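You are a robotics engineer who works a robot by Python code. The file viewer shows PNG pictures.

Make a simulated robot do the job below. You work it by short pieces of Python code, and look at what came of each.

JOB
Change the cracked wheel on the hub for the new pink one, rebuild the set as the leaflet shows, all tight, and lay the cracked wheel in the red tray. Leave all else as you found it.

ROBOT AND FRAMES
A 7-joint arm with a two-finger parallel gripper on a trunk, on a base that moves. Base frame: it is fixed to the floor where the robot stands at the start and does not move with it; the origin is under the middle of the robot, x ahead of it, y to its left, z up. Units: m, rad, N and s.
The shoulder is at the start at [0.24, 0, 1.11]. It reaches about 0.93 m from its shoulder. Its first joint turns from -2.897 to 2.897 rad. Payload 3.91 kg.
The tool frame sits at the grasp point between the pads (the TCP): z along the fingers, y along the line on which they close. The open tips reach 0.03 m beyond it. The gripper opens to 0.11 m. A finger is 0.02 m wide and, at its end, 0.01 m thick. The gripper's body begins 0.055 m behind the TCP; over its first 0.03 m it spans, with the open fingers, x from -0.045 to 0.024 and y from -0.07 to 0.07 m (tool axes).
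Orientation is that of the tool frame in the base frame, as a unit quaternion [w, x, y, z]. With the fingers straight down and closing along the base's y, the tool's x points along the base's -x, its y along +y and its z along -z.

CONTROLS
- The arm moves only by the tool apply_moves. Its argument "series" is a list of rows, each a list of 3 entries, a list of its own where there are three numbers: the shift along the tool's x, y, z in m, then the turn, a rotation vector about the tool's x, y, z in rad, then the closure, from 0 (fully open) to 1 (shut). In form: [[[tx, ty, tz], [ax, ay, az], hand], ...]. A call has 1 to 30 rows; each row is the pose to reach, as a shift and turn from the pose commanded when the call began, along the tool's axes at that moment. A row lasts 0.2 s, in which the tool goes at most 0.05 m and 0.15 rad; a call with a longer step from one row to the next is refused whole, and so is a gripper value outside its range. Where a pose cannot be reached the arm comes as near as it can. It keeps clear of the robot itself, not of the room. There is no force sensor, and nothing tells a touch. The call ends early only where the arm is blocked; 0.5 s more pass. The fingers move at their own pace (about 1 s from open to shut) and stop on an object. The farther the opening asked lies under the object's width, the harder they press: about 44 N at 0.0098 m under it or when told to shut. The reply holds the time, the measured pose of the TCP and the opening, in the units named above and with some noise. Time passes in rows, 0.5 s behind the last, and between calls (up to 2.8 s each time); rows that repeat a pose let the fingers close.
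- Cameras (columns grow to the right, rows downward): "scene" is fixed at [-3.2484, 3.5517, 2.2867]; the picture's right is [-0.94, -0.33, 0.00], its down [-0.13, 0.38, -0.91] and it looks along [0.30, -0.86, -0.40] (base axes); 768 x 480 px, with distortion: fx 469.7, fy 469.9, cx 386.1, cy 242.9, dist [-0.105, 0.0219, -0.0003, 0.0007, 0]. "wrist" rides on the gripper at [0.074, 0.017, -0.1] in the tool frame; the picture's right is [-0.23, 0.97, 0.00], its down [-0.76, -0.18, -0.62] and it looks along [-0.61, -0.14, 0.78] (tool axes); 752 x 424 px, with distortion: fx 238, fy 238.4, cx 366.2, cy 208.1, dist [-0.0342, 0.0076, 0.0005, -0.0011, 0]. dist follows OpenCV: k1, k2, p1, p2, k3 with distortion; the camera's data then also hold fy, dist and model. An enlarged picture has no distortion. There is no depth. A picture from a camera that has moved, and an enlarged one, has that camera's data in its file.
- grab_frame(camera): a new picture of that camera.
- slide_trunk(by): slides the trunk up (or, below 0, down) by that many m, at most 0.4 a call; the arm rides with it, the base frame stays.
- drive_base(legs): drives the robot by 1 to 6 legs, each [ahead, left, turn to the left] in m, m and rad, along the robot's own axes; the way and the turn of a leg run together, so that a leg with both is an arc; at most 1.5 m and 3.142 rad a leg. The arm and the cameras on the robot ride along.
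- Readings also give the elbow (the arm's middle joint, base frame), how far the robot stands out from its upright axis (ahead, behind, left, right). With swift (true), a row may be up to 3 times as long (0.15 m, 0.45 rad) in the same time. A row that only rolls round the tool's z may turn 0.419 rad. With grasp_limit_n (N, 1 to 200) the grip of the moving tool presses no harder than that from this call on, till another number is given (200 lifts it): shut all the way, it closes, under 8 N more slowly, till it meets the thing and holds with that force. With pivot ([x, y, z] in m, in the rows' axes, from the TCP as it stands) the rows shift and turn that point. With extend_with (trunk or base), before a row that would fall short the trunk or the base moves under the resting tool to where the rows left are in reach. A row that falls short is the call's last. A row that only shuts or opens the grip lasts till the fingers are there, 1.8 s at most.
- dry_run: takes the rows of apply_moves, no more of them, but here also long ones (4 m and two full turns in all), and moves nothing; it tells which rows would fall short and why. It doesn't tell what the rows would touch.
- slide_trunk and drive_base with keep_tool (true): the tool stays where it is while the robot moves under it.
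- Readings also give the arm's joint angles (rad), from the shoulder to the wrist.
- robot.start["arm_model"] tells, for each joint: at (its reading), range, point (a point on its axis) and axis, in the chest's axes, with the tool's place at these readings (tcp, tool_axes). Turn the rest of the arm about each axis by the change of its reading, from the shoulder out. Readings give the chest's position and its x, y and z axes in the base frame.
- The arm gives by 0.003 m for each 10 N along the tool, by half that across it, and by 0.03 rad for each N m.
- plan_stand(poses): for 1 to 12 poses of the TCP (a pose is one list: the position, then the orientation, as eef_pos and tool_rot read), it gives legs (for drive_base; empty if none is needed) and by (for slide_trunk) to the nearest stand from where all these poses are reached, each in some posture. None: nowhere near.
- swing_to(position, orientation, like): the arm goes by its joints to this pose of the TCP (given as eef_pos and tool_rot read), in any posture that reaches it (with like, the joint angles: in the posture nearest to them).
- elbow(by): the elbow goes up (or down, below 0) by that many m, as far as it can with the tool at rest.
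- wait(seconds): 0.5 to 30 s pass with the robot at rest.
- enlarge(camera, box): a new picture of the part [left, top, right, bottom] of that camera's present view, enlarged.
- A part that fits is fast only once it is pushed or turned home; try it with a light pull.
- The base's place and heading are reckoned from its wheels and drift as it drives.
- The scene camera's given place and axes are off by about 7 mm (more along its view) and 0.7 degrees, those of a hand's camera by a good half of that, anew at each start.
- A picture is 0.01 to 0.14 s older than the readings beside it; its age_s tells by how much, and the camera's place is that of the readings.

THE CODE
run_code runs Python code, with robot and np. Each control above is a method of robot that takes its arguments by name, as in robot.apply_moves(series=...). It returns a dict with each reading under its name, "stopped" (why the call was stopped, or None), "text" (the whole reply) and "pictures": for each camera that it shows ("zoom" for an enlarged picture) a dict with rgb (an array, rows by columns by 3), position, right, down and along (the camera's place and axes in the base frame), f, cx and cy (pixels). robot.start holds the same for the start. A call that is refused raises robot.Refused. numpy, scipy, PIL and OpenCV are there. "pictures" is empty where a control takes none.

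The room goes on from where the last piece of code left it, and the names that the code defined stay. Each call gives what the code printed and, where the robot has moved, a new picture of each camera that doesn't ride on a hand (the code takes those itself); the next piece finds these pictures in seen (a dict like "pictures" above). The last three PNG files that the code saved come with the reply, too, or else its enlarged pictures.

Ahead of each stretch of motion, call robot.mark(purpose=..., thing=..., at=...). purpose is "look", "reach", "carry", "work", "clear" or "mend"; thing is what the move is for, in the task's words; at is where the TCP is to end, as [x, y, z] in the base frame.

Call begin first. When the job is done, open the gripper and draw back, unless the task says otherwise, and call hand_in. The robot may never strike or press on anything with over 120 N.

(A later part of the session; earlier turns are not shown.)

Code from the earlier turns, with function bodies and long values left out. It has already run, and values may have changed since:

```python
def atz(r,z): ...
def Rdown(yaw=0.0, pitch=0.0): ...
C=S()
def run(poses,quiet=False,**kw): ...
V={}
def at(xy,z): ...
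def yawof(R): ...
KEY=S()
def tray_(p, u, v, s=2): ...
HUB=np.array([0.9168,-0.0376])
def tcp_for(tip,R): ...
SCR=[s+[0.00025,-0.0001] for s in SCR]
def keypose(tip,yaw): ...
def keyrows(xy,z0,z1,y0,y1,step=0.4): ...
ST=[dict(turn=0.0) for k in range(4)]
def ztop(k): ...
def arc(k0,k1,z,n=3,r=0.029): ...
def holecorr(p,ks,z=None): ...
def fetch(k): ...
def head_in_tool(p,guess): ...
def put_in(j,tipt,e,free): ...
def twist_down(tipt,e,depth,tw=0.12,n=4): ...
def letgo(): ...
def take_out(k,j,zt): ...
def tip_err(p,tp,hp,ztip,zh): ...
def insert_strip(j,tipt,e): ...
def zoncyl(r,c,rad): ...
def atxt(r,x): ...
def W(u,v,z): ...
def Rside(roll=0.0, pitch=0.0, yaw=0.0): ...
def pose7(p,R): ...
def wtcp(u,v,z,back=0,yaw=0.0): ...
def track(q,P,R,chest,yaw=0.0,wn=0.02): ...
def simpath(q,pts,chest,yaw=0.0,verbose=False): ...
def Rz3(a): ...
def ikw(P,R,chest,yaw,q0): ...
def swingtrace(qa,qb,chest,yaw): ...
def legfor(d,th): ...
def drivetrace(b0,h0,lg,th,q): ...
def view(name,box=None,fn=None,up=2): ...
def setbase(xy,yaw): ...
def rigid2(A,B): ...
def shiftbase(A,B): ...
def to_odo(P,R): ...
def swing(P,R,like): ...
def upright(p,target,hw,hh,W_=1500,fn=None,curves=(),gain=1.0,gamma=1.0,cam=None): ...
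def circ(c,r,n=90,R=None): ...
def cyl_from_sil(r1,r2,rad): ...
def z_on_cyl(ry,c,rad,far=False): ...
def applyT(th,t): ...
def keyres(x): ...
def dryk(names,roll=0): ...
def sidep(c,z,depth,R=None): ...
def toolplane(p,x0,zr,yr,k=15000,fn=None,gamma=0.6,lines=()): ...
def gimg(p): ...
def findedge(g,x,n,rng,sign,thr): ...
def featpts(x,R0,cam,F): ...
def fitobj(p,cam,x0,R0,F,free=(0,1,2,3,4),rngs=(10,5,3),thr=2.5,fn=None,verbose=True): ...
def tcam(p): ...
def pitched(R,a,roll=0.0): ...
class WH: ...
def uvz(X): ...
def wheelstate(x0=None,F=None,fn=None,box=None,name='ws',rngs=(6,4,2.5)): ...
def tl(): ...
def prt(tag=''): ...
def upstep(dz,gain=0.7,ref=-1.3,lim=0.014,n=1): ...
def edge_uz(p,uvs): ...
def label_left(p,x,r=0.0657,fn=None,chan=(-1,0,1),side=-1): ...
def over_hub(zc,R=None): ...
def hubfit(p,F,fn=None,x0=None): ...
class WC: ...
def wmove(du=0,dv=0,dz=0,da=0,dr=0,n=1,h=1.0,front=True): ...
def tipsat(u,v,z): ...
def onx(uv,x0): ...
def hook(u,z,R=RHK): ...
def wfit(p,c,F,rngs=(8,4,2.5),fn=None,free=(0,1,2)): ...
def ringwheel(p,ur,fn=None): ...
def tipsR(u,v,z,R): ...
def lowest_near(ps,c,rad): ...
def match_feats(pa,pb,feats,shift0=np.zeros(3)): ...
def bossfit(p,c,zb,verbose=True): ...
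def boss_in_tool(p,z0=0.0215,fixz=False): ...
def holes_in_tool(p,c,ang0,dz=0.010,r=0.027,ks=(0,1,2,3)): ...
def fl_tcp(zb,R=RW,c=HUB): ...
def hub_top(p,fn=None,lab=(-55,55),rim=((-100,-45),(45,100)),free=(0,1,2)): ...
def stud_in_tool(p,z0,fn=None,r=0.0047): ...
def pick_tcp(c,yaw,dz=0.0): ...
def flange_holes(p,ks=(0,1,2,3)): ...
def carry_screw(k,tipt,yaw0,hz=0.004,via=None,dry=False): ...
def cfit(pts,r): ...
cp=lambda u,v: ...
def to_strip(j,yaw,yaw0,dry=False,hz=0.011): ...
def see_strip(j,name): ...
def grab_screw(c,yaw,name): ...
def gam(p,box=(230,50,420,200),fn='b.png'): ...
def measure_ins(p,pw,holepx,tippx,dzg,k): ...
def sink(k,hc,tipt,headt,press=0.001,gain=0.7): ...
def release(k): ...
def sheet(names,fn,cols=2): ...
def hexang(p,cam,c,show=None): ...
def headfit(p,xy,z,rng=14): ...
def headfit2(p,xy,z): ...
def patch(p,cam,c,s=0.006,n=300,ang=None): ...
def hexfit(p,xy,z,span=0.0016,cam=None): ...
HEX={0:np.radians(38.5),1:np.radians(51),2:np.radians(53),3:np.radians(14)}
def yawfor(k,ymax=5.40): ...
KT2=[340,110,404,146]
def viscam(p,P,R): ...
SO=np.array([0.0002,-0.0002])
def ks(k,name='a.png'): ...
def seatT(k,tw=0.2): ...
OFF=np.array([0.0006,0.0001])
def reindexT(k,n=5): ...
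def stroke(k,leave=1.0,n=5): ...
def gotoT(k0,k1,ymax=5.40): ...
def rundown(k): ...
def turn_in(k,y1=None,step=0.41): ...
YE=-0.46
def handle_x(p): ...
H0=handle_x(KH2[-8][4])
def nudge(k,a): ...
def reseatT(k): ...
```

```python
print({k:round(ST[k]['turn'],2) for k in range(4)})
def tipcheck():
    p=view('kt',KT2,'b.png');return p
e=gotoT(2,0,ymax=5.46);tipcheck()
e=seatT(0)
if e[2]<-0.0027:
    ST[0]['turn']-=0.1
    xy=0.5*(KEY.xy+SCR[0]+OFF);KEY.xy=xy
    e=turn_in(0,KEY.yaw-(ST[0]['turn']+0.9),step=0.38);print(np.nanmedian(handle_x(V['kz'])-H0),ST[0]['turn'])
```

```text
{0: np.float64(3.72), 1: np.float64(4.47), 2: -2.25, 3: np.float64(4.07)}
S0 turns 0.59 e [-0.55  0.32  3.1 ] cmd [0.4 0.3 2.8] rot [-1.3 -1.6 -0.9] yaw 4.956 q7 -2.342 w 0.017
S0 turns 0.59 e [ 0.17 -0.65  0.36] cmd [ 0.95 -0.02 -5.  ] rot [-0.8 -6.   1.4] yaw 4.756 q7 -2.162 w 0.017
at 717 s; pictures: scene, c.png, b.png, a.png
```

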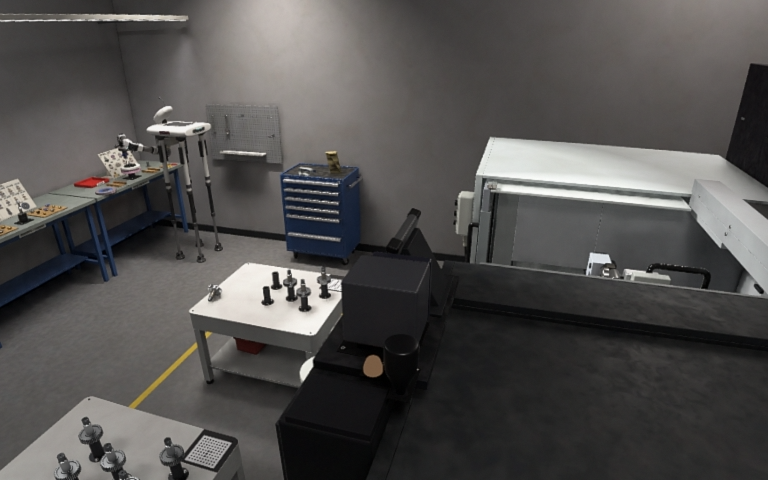

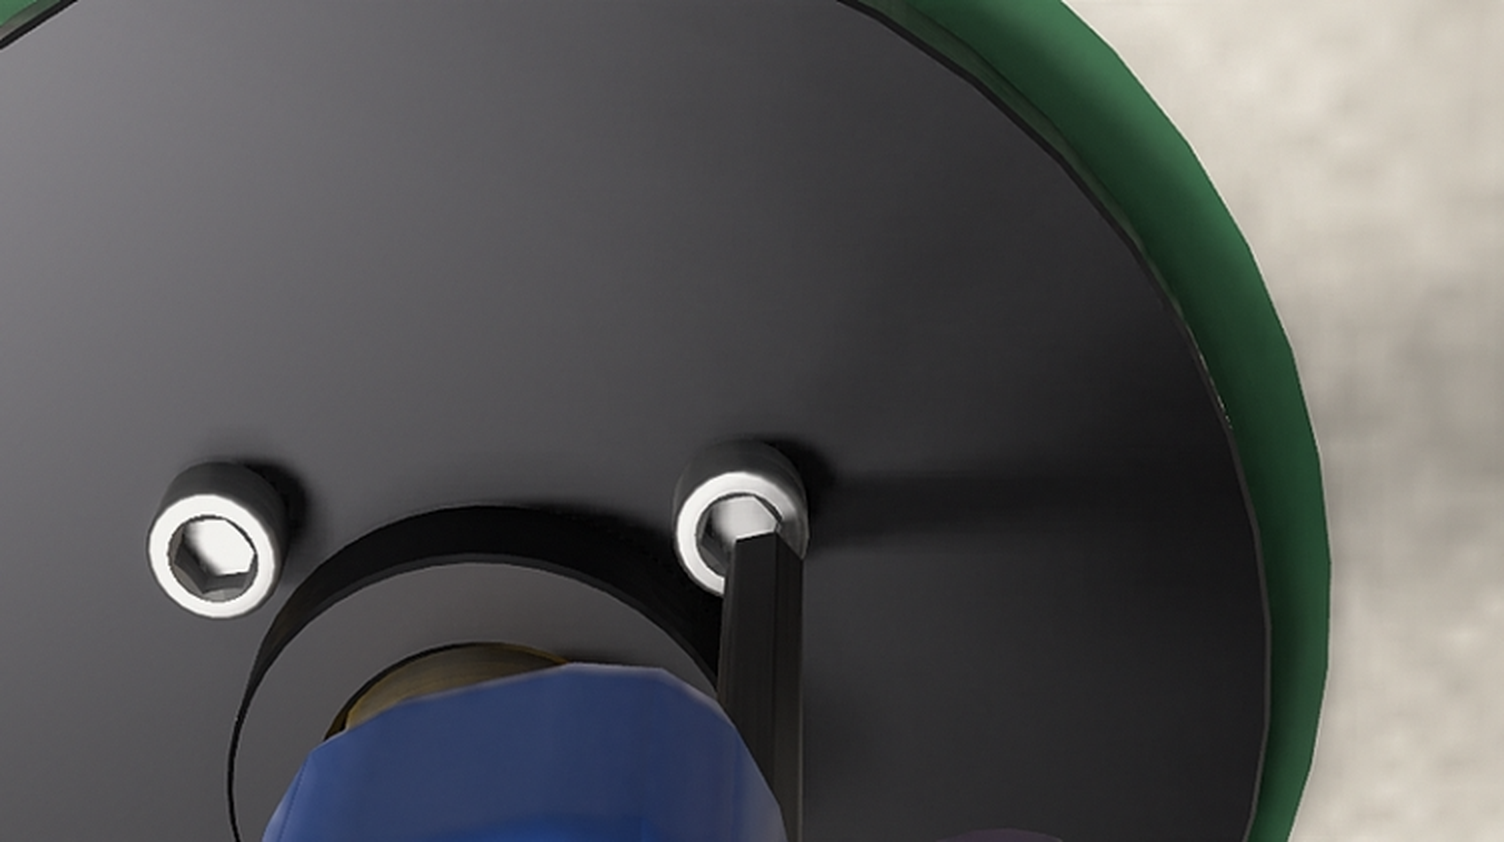

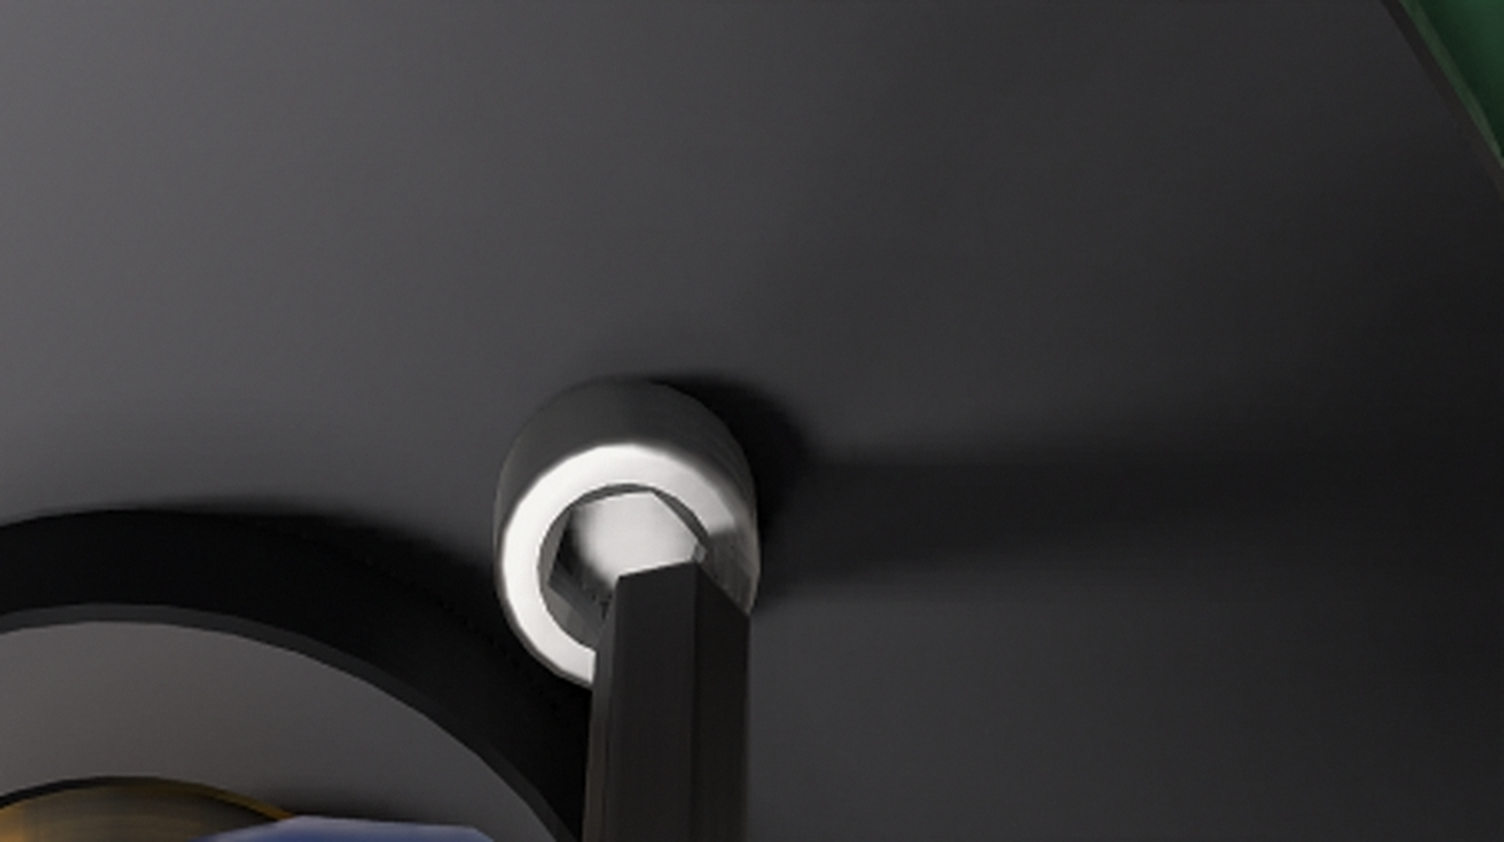

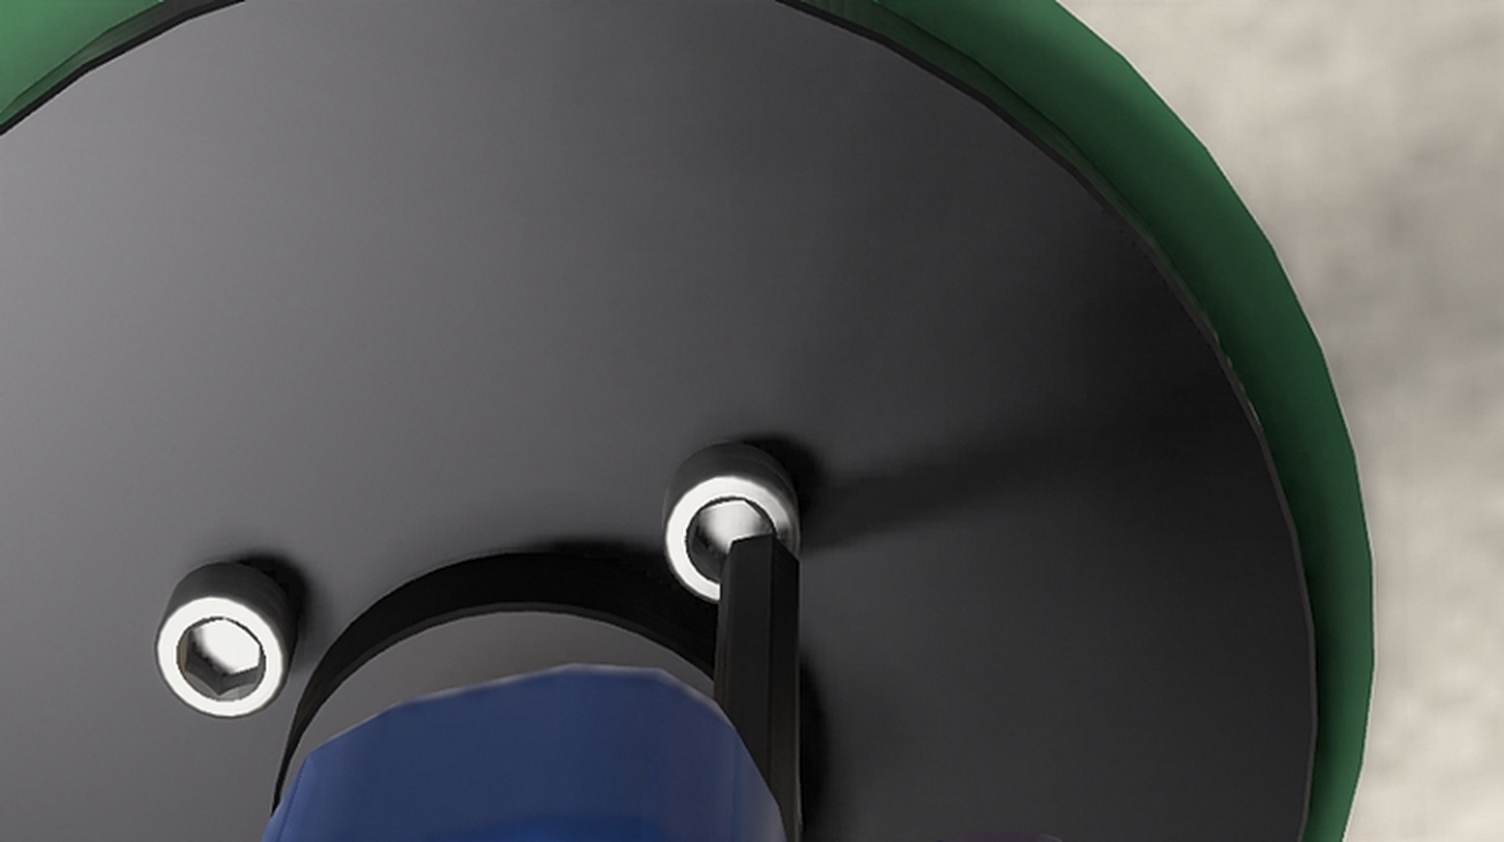

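```python
p0=V['kt']
vs=np.array([atz(tray_(p0,*q),0.1) for q in [(619,576),(696,561),(751,613)]]);print((vs[0]+vs[2]-vs[1])*1000)
tipcheck();view('kww',None,'a.png');print(C.r['gripper_width'],C.r['text'][:600])
```

```text
[ -2.708    1.7803 100.    ]
0.017 time: 717.1
eef_pos: [0.9323, -0.0211, 1.1268]
tool_rot: [0.005, 0.693, 0.721, 0.002]
gripper_width: 0.017
joint angles: [-1.454, 1.894, 1.312, 1.948, 1.176, 1.674, -2.162]
elbow: [0.6128, 0.137, 1.2792]
joints allow a turn about the tool's z of: [5.236, -0.524]
trunk travel left (down, up): [-0.67, 0.012]
robot x, y, heading: [0.3019, -0.1955, 0.002]
stands out: [0.69, 0.34, 0.407, 0.34]
chest position: [0.4397, -0.1941, 1.1553]
chest axes: [[1.0, 0.0058, 0.0011], [-0.0058, 1.0, 0.0002], [-0.0011, -0.0002, 1.0]]
at 717 s; pictures: b.png, a.png
```

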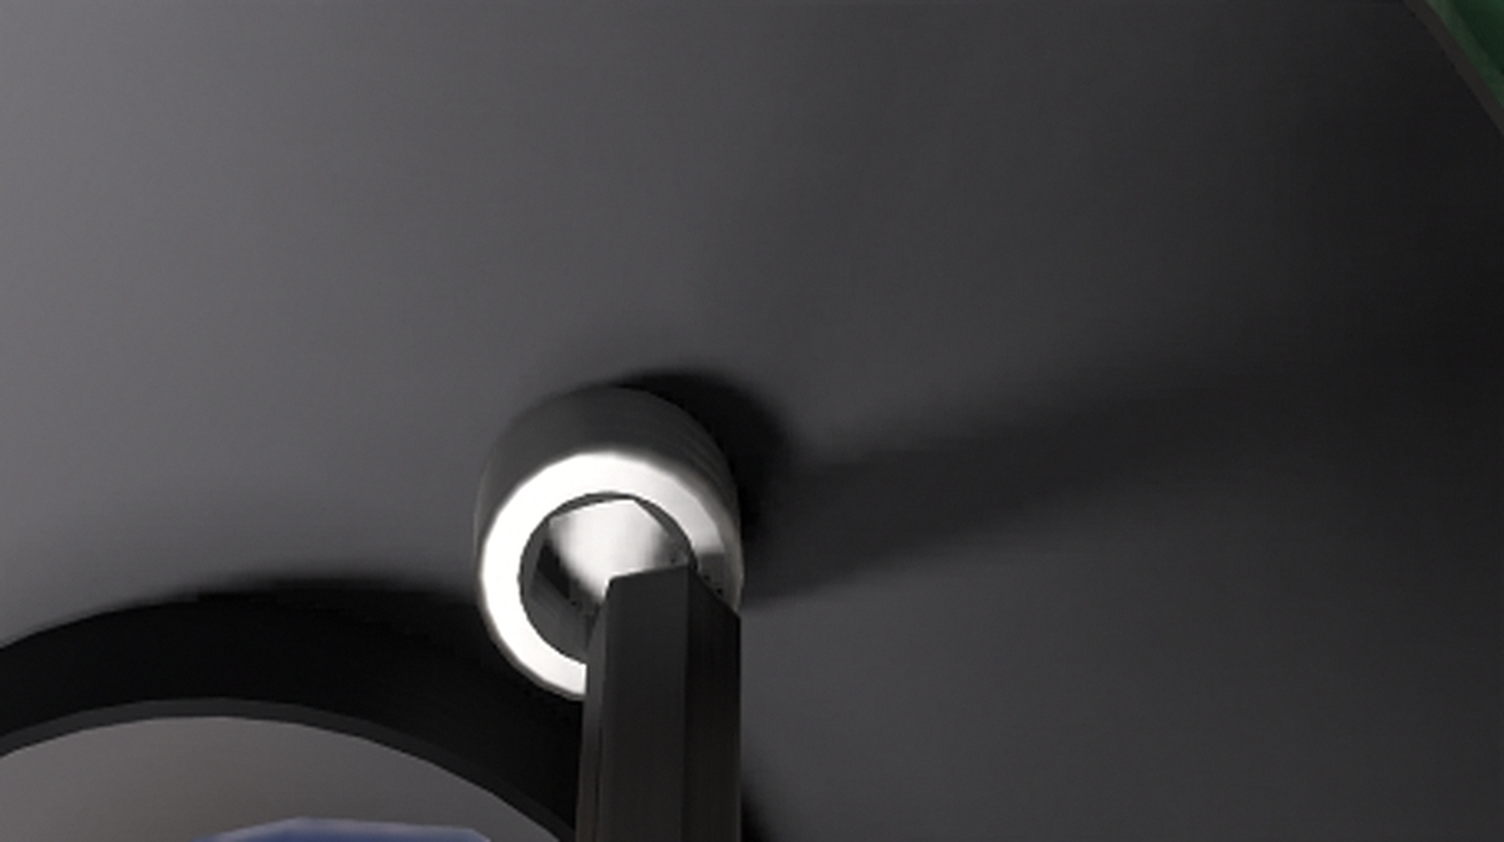

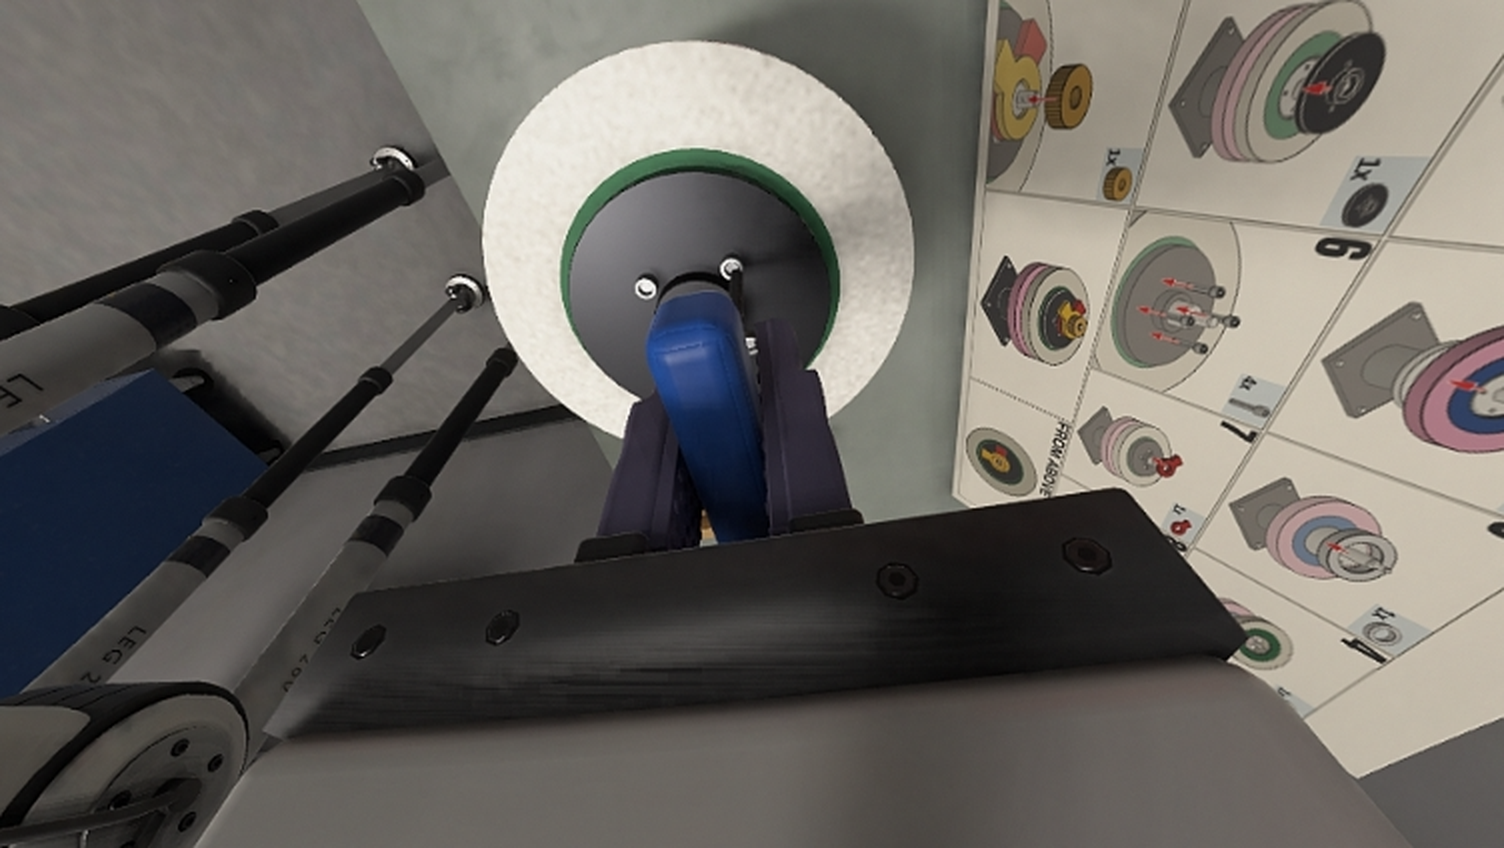

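```python
def tip_from(p,pts,z):
    vs=np.array([atz(tray_(p,*q),z) for q in pts]);return vs[0]+vs[2]-vs[1]
KEY.tip=0.5*(tip_from(V['kt'],[(611,578),(688,564),(741,615)],0.1001)+tip_from(p0,[(619,576),(696,561),(751,613)],0.1001));print(KEY.tip*1000)
ST[0]['turn']-=0.13
k=0;z=ztop(0)+0.0004;t0=C.p+C.R@KEY.tip
robot.mark(purpose="mend",thing="hex key in the screw's socket",at=tcp_for(at(SCR[0],z-0.004),Rdown(4.8)).tolist())
xy=SCR[0]+SO+[0.0011,0.0]
run([keypose(at(t0,z+0.0),4.756)+(1.0,),keypose(at(0.5*(t0[:2]+xy),z+0.002),4.80)+(1.0,),keypose(at(xy,z+0.002),4.86)+(1.0,)],quiet=True);KEY.yaw=4.86
ks(0);tipcheck();
```

```text
[ -2.711    1.5887 100.1   ]
S0 turns 0.57 e [-0.17 -0.22  2.88] cmd [1.1 0.  2.4] rot [-1.4  0.9 -1. ] yaw 4.860 q7 -2.251 w 0.017
at 718 s; pictures: scene, a.png, b.png
```

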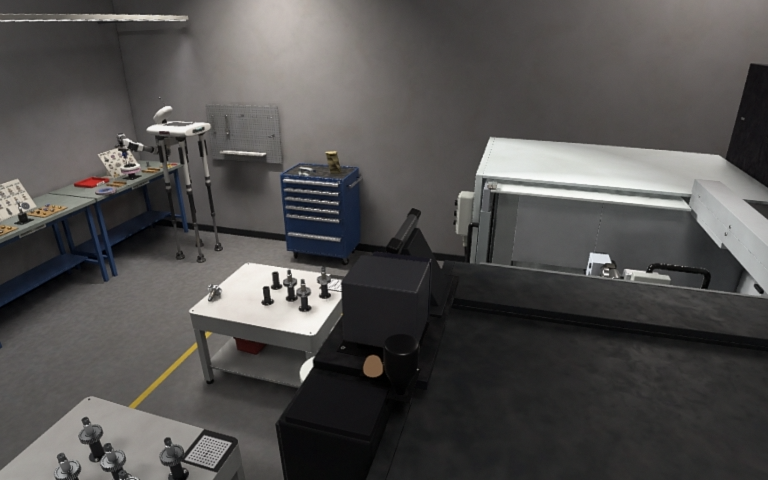

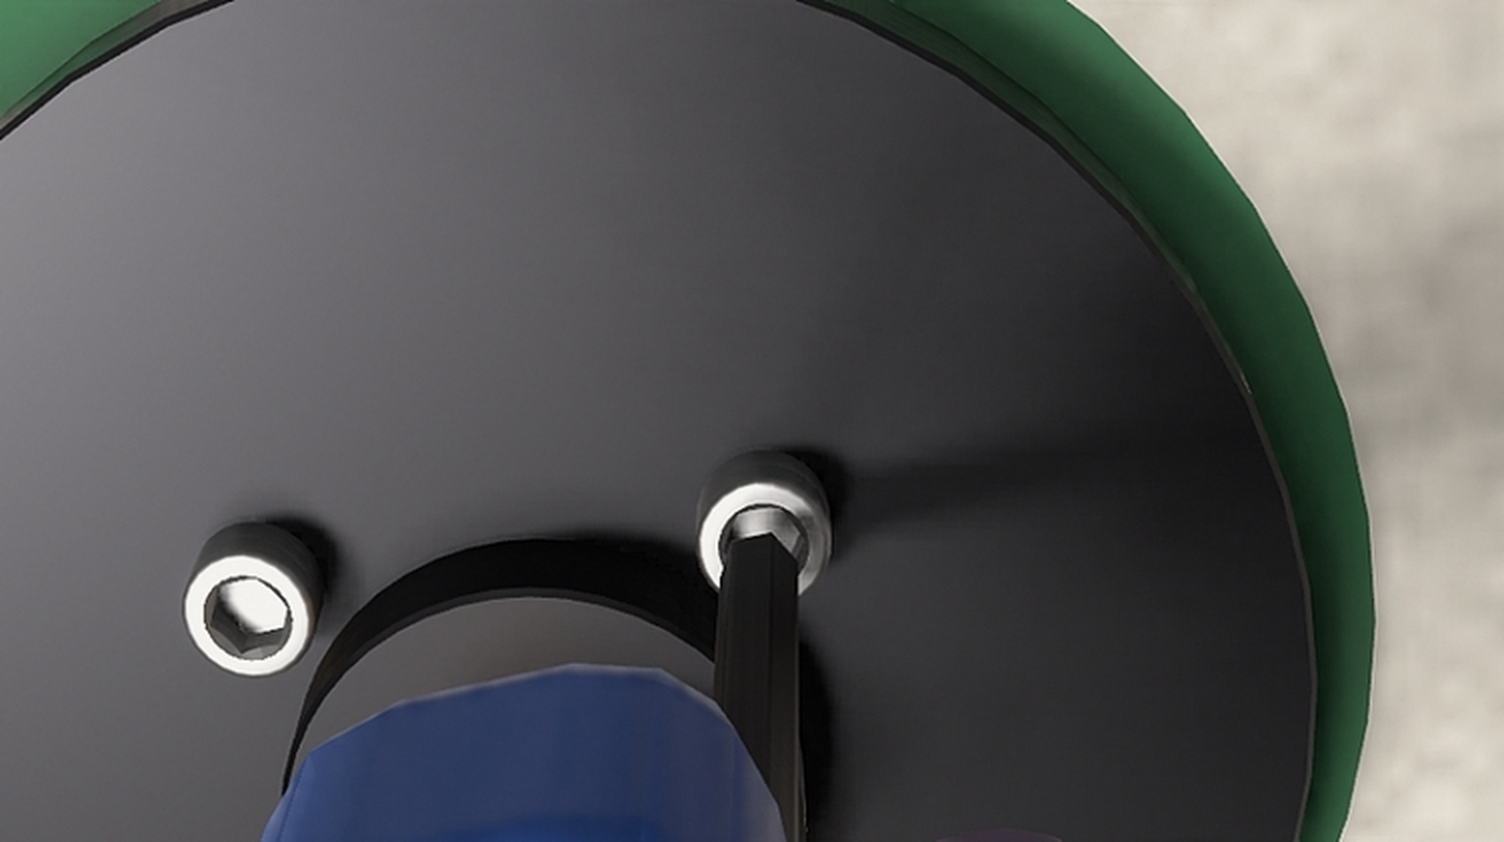

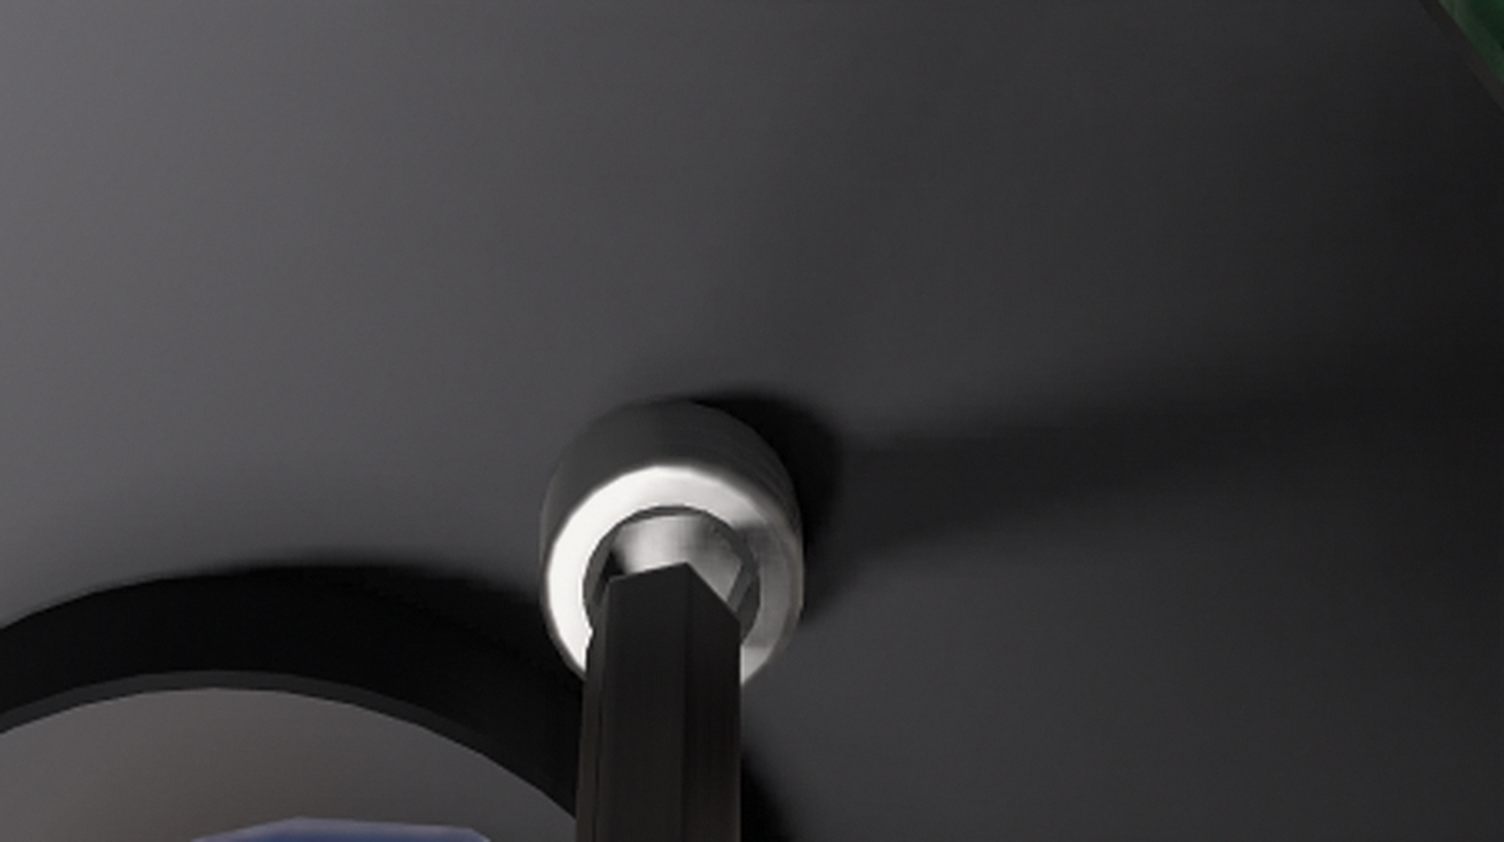

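```python
KEY.tip=tip_from(V['kt'],[(611,578),(688,563),(741,616)],0.1001);print(KEY.tip*1000);ks(0)
KEY.cm[2]+=0.0005
e=seatT(0)
robot.mark(purpose="work",thing="flange screw, with the hex key",at=C.p.tolist())
def turn_in(k,y1=None,step=0.41,slow=0):
    y1=YE if y1 is None else y1
    xy=0.5*(KEY.xy+SCR[k]+OFF);z=ztop(k)+KEY.dz;da=KEY.yaw-y1;zf=lambda y:z-0.0046-(KEY.yaw-y)/2/np.pi*0.001
    ps=keyrows(xy,zf(KEY.yaw),zf(y1+slow),KEY.yaw,y1+slow,step)
    if slow: ps+=keyrows(xy,zf(y1+slow),zf(y1),y1+slow,y1,0.2)
    try: run(ps,quiet=True)
    except robot.Refused as ex: print('refused',ex);run(ps,quiet=True,swift=True)
    ST[k]['turn']-=da;KEY.yaw=y1;KEY.xy=xy
    return ks(k)
if e[2]<-0.0027:
    ST[0]['turn']-=0.1;H0=handle_x(V['kz'])
    y1=max(-0.42,KEY.yaw-(ST[0]['turn']+1.6));print(y1)
    e=turn_in(0,y1,step=0.40,slow=1.0);print(np.nanmedian(handle_x(V['kz'])-H0),ST[0]['turn'])
```

```text
[ -2.759   1.351 100.1  ]
S0 turns 0.57 e [-0.4  -0.3   2.88] cmd [ 0.87 -0.08  2.4 ] rot [-1.4  0.9 -1. ] yaw 4.860 q7 -2.251 w 0.017
S0 turns 0.57 e [ 0.19 -0.14 -3.51] cmd [ 1.27  0.22 -4.68] rot [-0.9  1.4 -0.3] yaw 4.660 q7 -2.063 w 0.017
-0.42
S0 turns -0.25 e [ 0.36  0.59 -3.39] cmd [ 0.84  0.26 -4.58] rot [ 1.  -3.9  9. ] yaw -0.420 q7 2.964 w 0.017
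-1.382092706193145 -1.5895627816331284
at 723 s; pictures: scene, a.png
```

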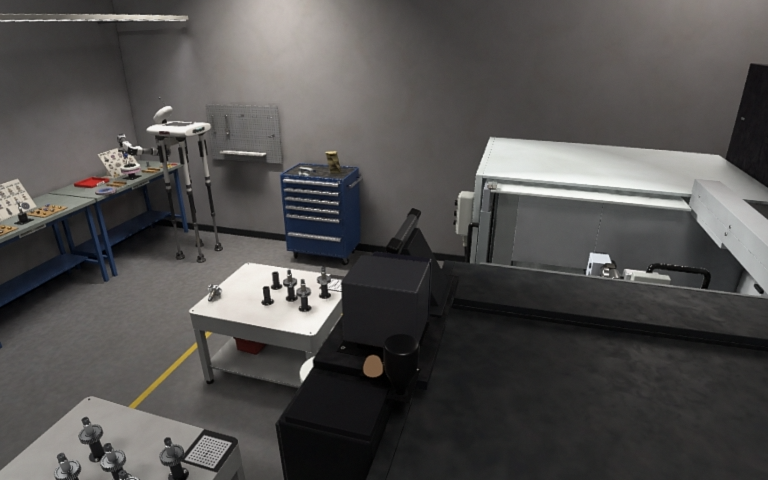

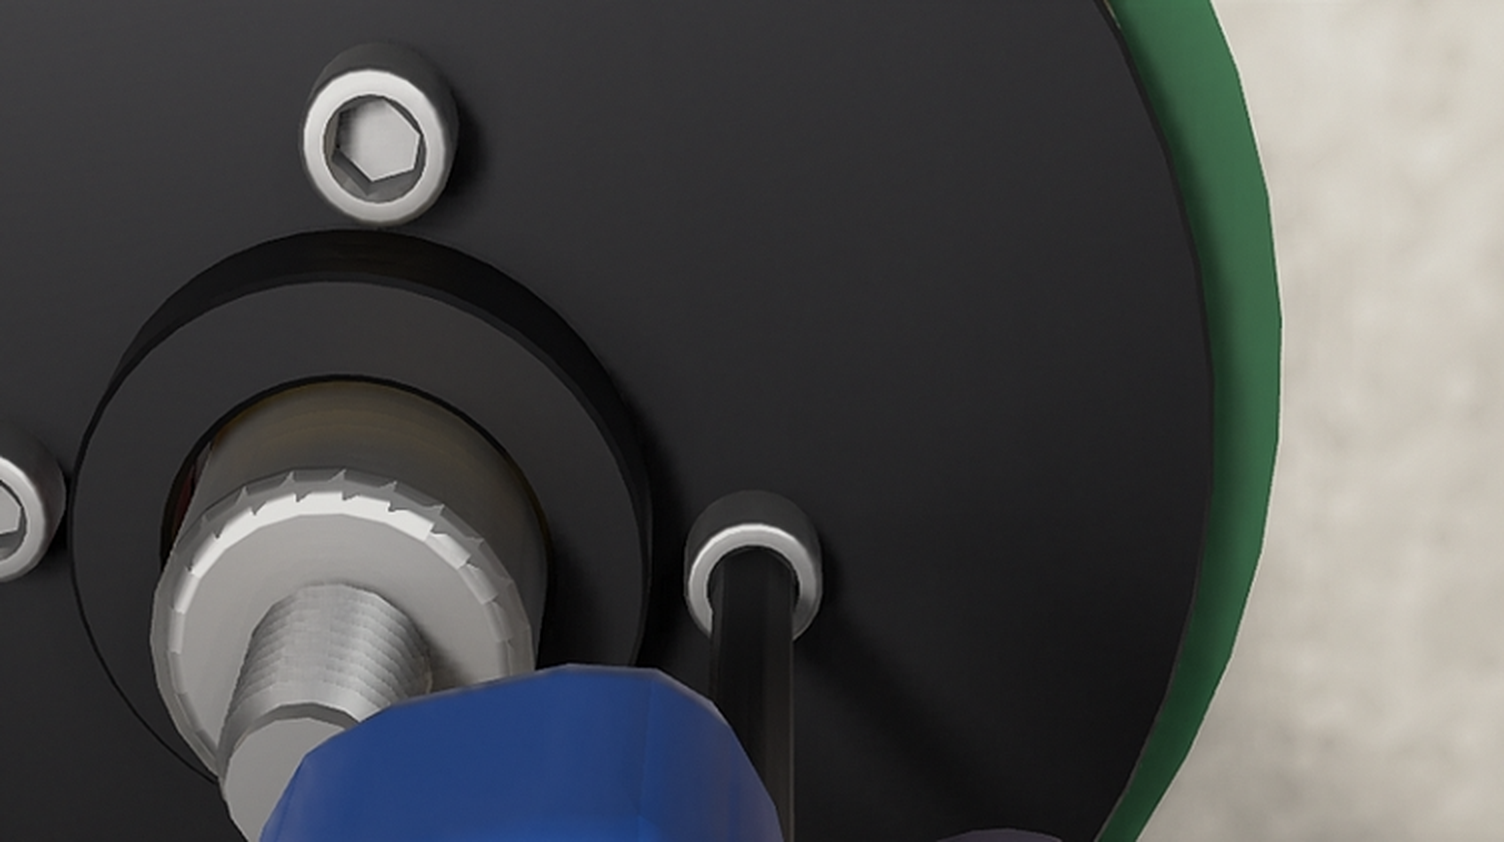

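```python
def unload_rows(k,ztop_=1.038):
    tip=C.p+C.R@KEY.tip;y0=KEY.yaw
    return [keypose(at(tip,z),y0+dy)+(1.0,) for z,dy in [(tip[2]+0.0005,0.065),(tip[2]+0.003,0.07),(tip[2]+0.008,0.07),(ztop_,0.07)]],tip,y0+0.07
def gotoT(k0,k1,ymax=5.40):
    HEX[k0]=KEY.yaw+0.07+np.pi/6
    yaw=yawfor(k1,ymax)+0.06;zt=ztop(k1)+0.0005
    robot.mark(purpose="work",thing="flange screw, with the hex key",at=tcp_for(at(SCR[k1],ztop(k1)-0.0036),Rdown(yaw)).tolist())
    ps,tip,y0=unload_rows(k0)
    n=3 if (k1-k0)%4!=2 else 6
    pts=np.array([at(tip,1.039)]+arc(k0,k1,1.041,n,r=0.030)+[at(SCR[k1]+OFF,1.039)])
    m=max(n+1,int(np.ceil(abs(yaw-y0)/0.42)))
    for i in range(1,m+1):
        t=i/m*(len(pts)-1);pt=np.array([np.interp(t,np.arange(len(pts)),pts[:,j]) for j in range(3)])
        ps.append(keypose(pt,y0+(yaw-y0)*i/m)+(1.0,))
    for z in (0.5*(1.039+zt+0.002),zt+0.003,zt+0.002): ps.append(keypose(at(SCR[k1]+OFF+[0.0005,0],z),yaw)+(1.0,))
    run(ps,quiet=True,swift=True);KEY.yaw=yaw
    return ks(k1,'c.png')
e=gotoT(0,3);tipcheck();
```

```text
S3 turns 0.65 e [-0.36  0.79  1.74] cmd [0.9 0.3 2.5] rot [-1.7  6.4  0.3] yaw 4.896 q7 -2.375 w 0.017
at 727 s; pictures: scene, c.png, b.png
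```

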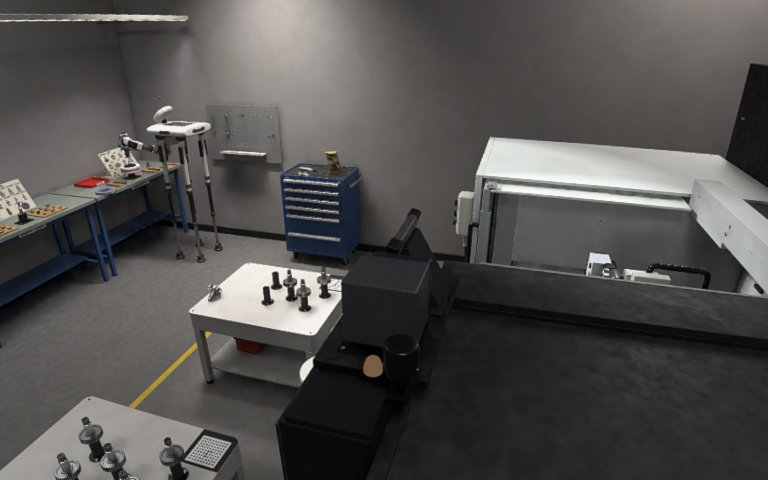

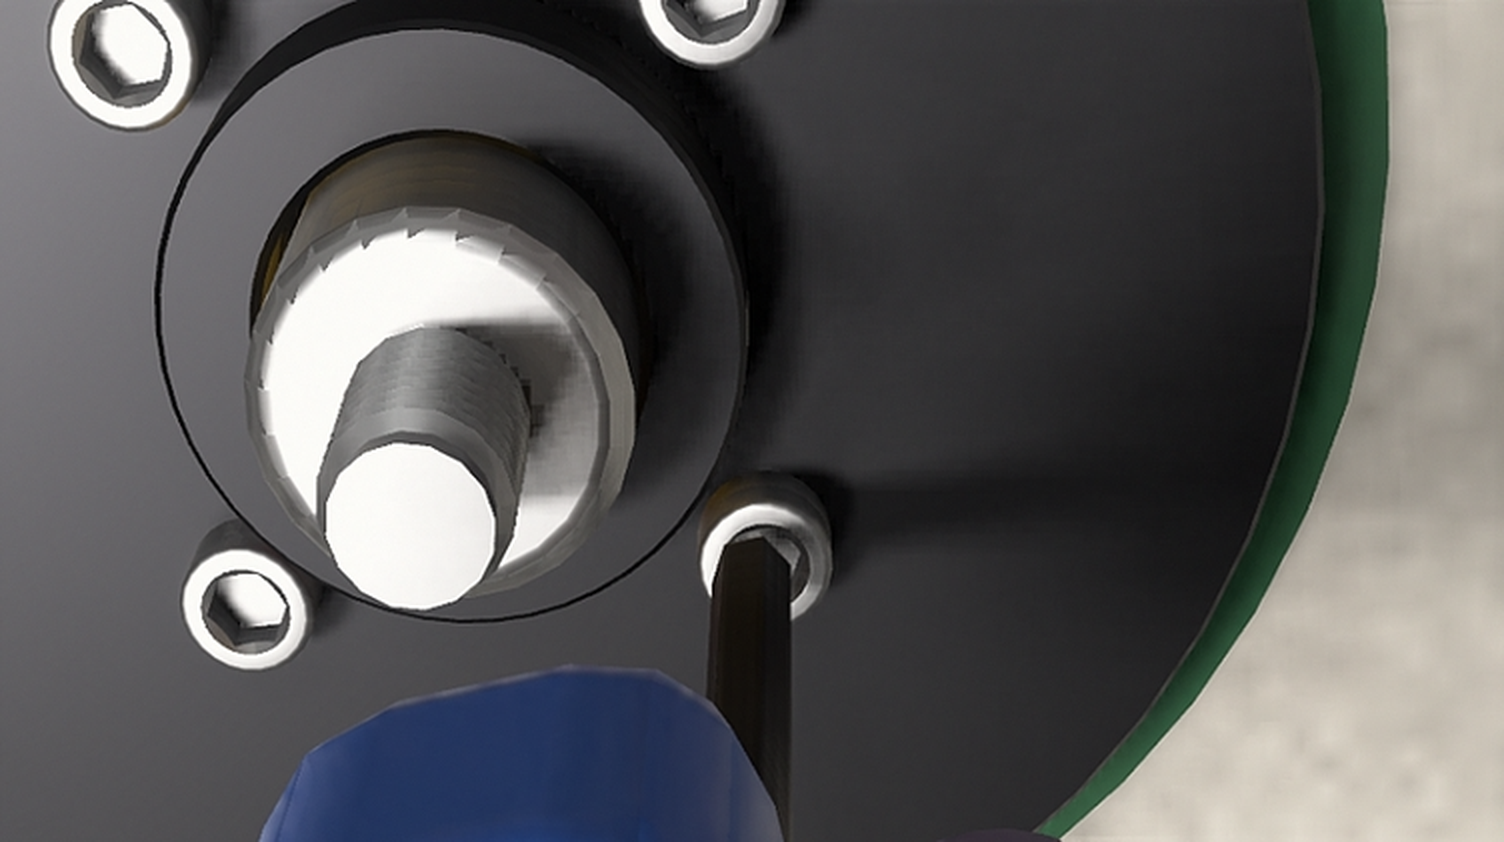

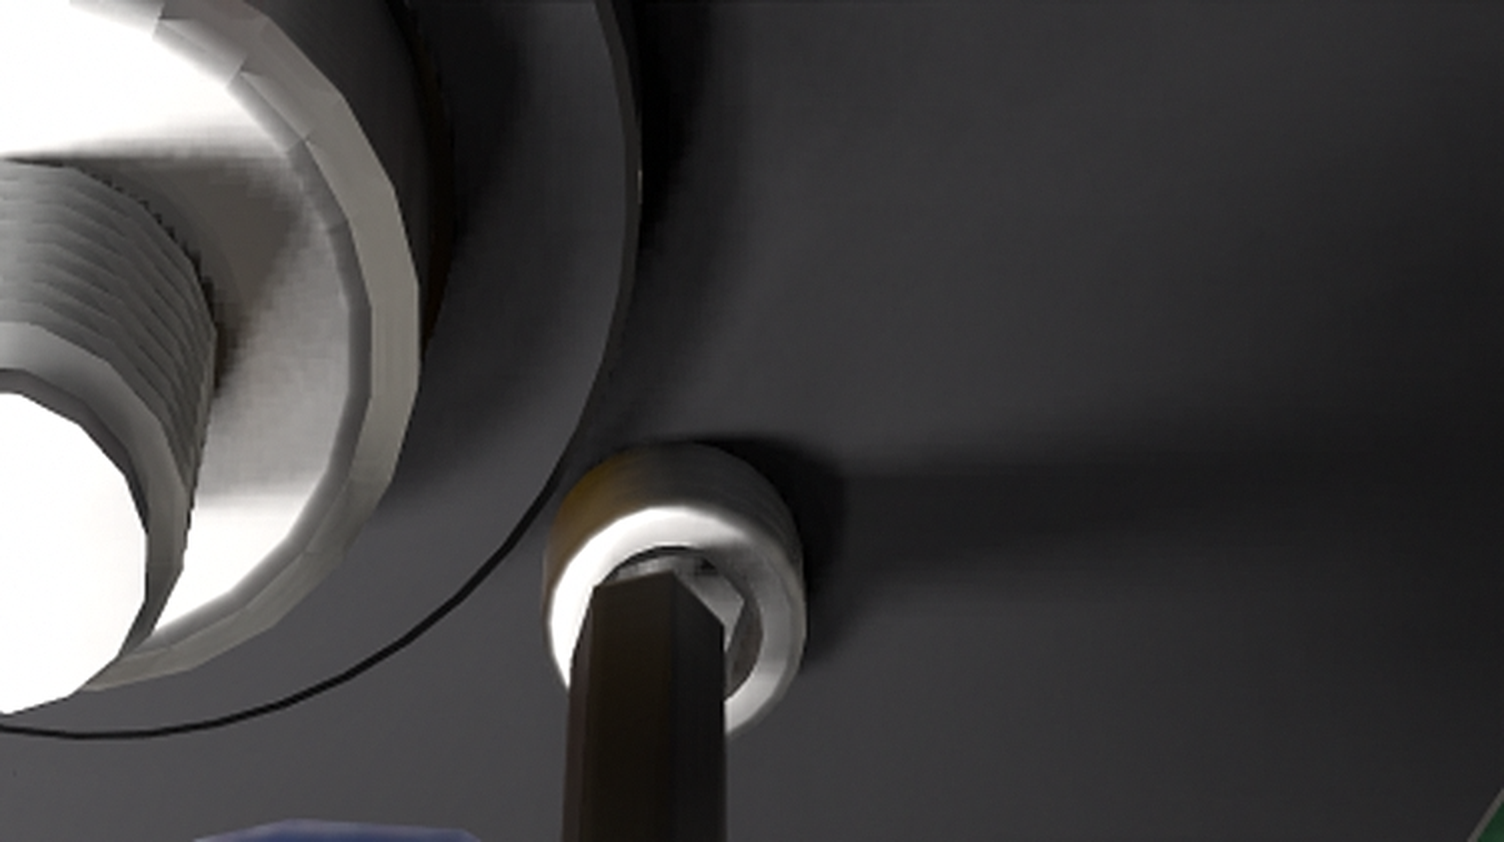

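```python
KEY.tip=tip_from(V['kt'],[(595,589),(672,571),(724,627)],0.1001);print(KEY.tip*1000);ks(3)
e=seatT(3,tw=0.22)
print(C.r['joints allow a turn about the tool\'s z of'] if 'joints allow a turn about the tool\'s z of' in C.r else [k for k in C.r])
if e[2]<-0.0027:
    ST[3]['turn']-=0.1;H0=handle_x(V['kz'])
    e=turn_in(3,-0.55,step=0.40,slow=1.0);print(np.nanmedian(handle_x(V['kz'])-H0),ST[3]['turn'])
    print([l for l in C.r['text'].split('\n') if 'allow' in l])
```

```text
[ -3.1329   0.6424 100.1   ]
S3 turns 0.65 e [-0.99  0.29  1.75] cmd [ 0.27 -0.2   2.5 ] rot [-1.7  6.4  0.3] yaw 4.896 q7 -2.375 w 0.017
S3 turns 0.65 e [-0.16 -0.29 -3.8 ] cmd [ 1.26 -0.48 -3.95] rot [1.2 3.2 4.4] yaw 4.676 q7 -2.176 w 0.017
[5.236, -0.524]
S3 turns -0.20 e [ 0.43  0.05 -3.42] cmd [ 0.83 -0.09 -3.85] rot [ 1.4 -4.1  5.6] yaw -0.550 q7 2.983 w 0.017
-0.45561205504540153 -1.2579448708775076
["joints allow a turn about the tool's z of: [0.0, -1.571]"]
at 732 s; pictures: scene, a.png
```

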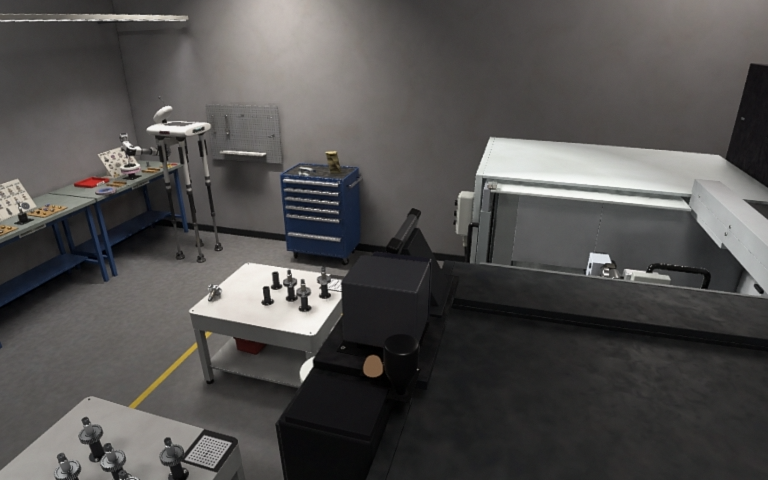

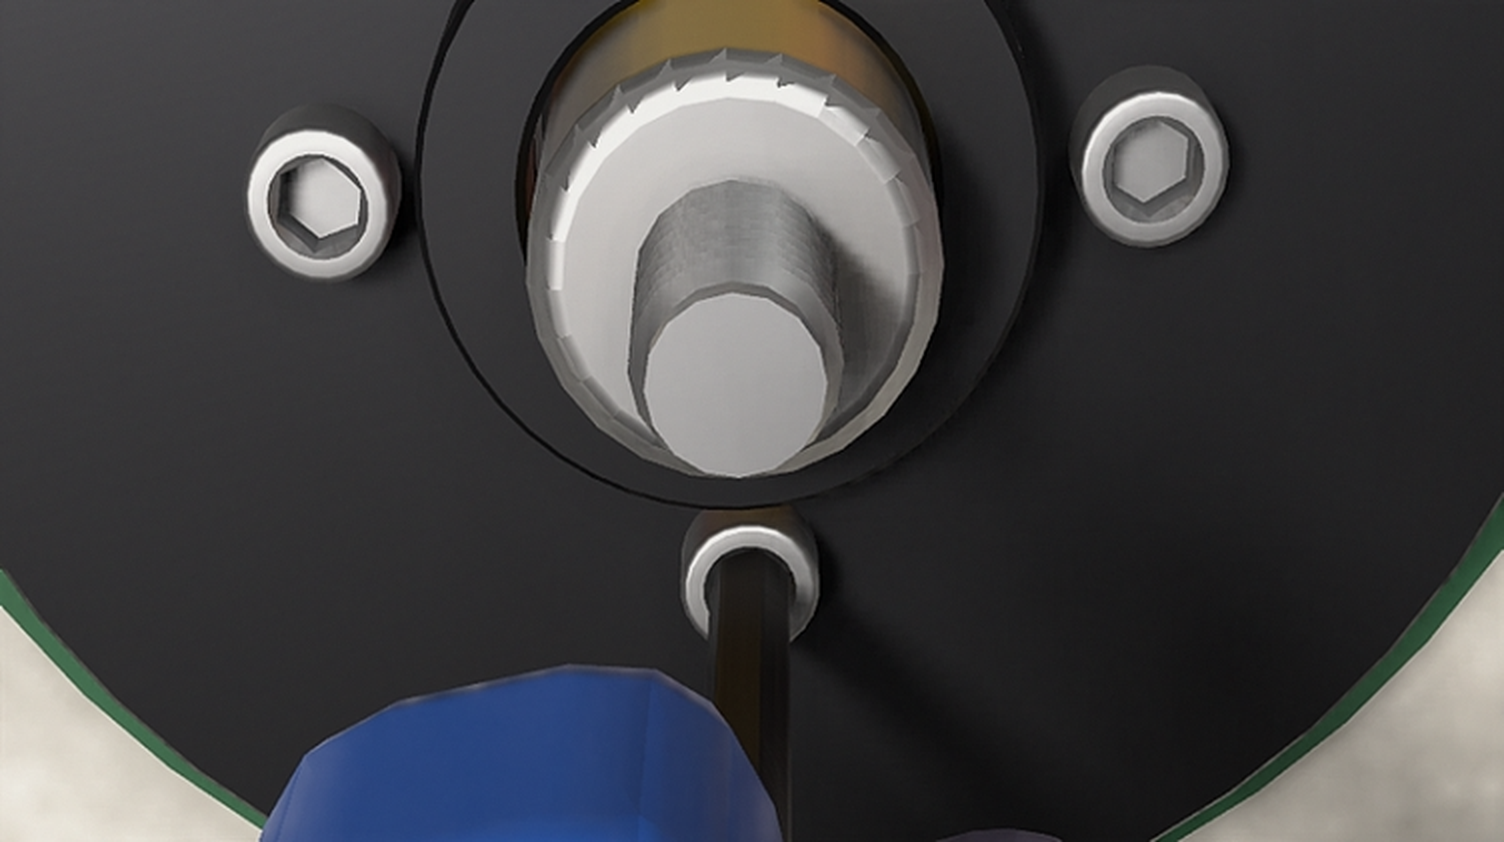

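```python
def reindex2(k,n):
    ya=KEY.yaw+n*np.pi/3+0.075;xy=SCR[k]+OFF+[0.0003,0];z=ztop(k)+KEY.dz
    tip=C.p+C.R@KEY.tip;y0=KEY.yaw
    ps=[keypose(at(tip,zz),y0+dy)+(1.0,) for zz,dy in [(tip[2]+0.0005,0.065),(z-0.001,0.07),(z+0.003,0.07)]]+keyrows(xy,z+0.003,z+0.0018,y0+0.07,ya,0.40)
    run(ps,quiet=True);KEY.yaw=ya
    return ks(k,'c.png')
e=reindex2(3,1);tipcheck();
```

```text
S3 turns -0.20 e [-0.81  0.92  2.53] cmd [0.7  0.3  2.55] rot [1.7 2.  1.1] yaw 0.572 q7 1.918 w 0.017
at 734 s; pictures: scene, c.png, b.png
```

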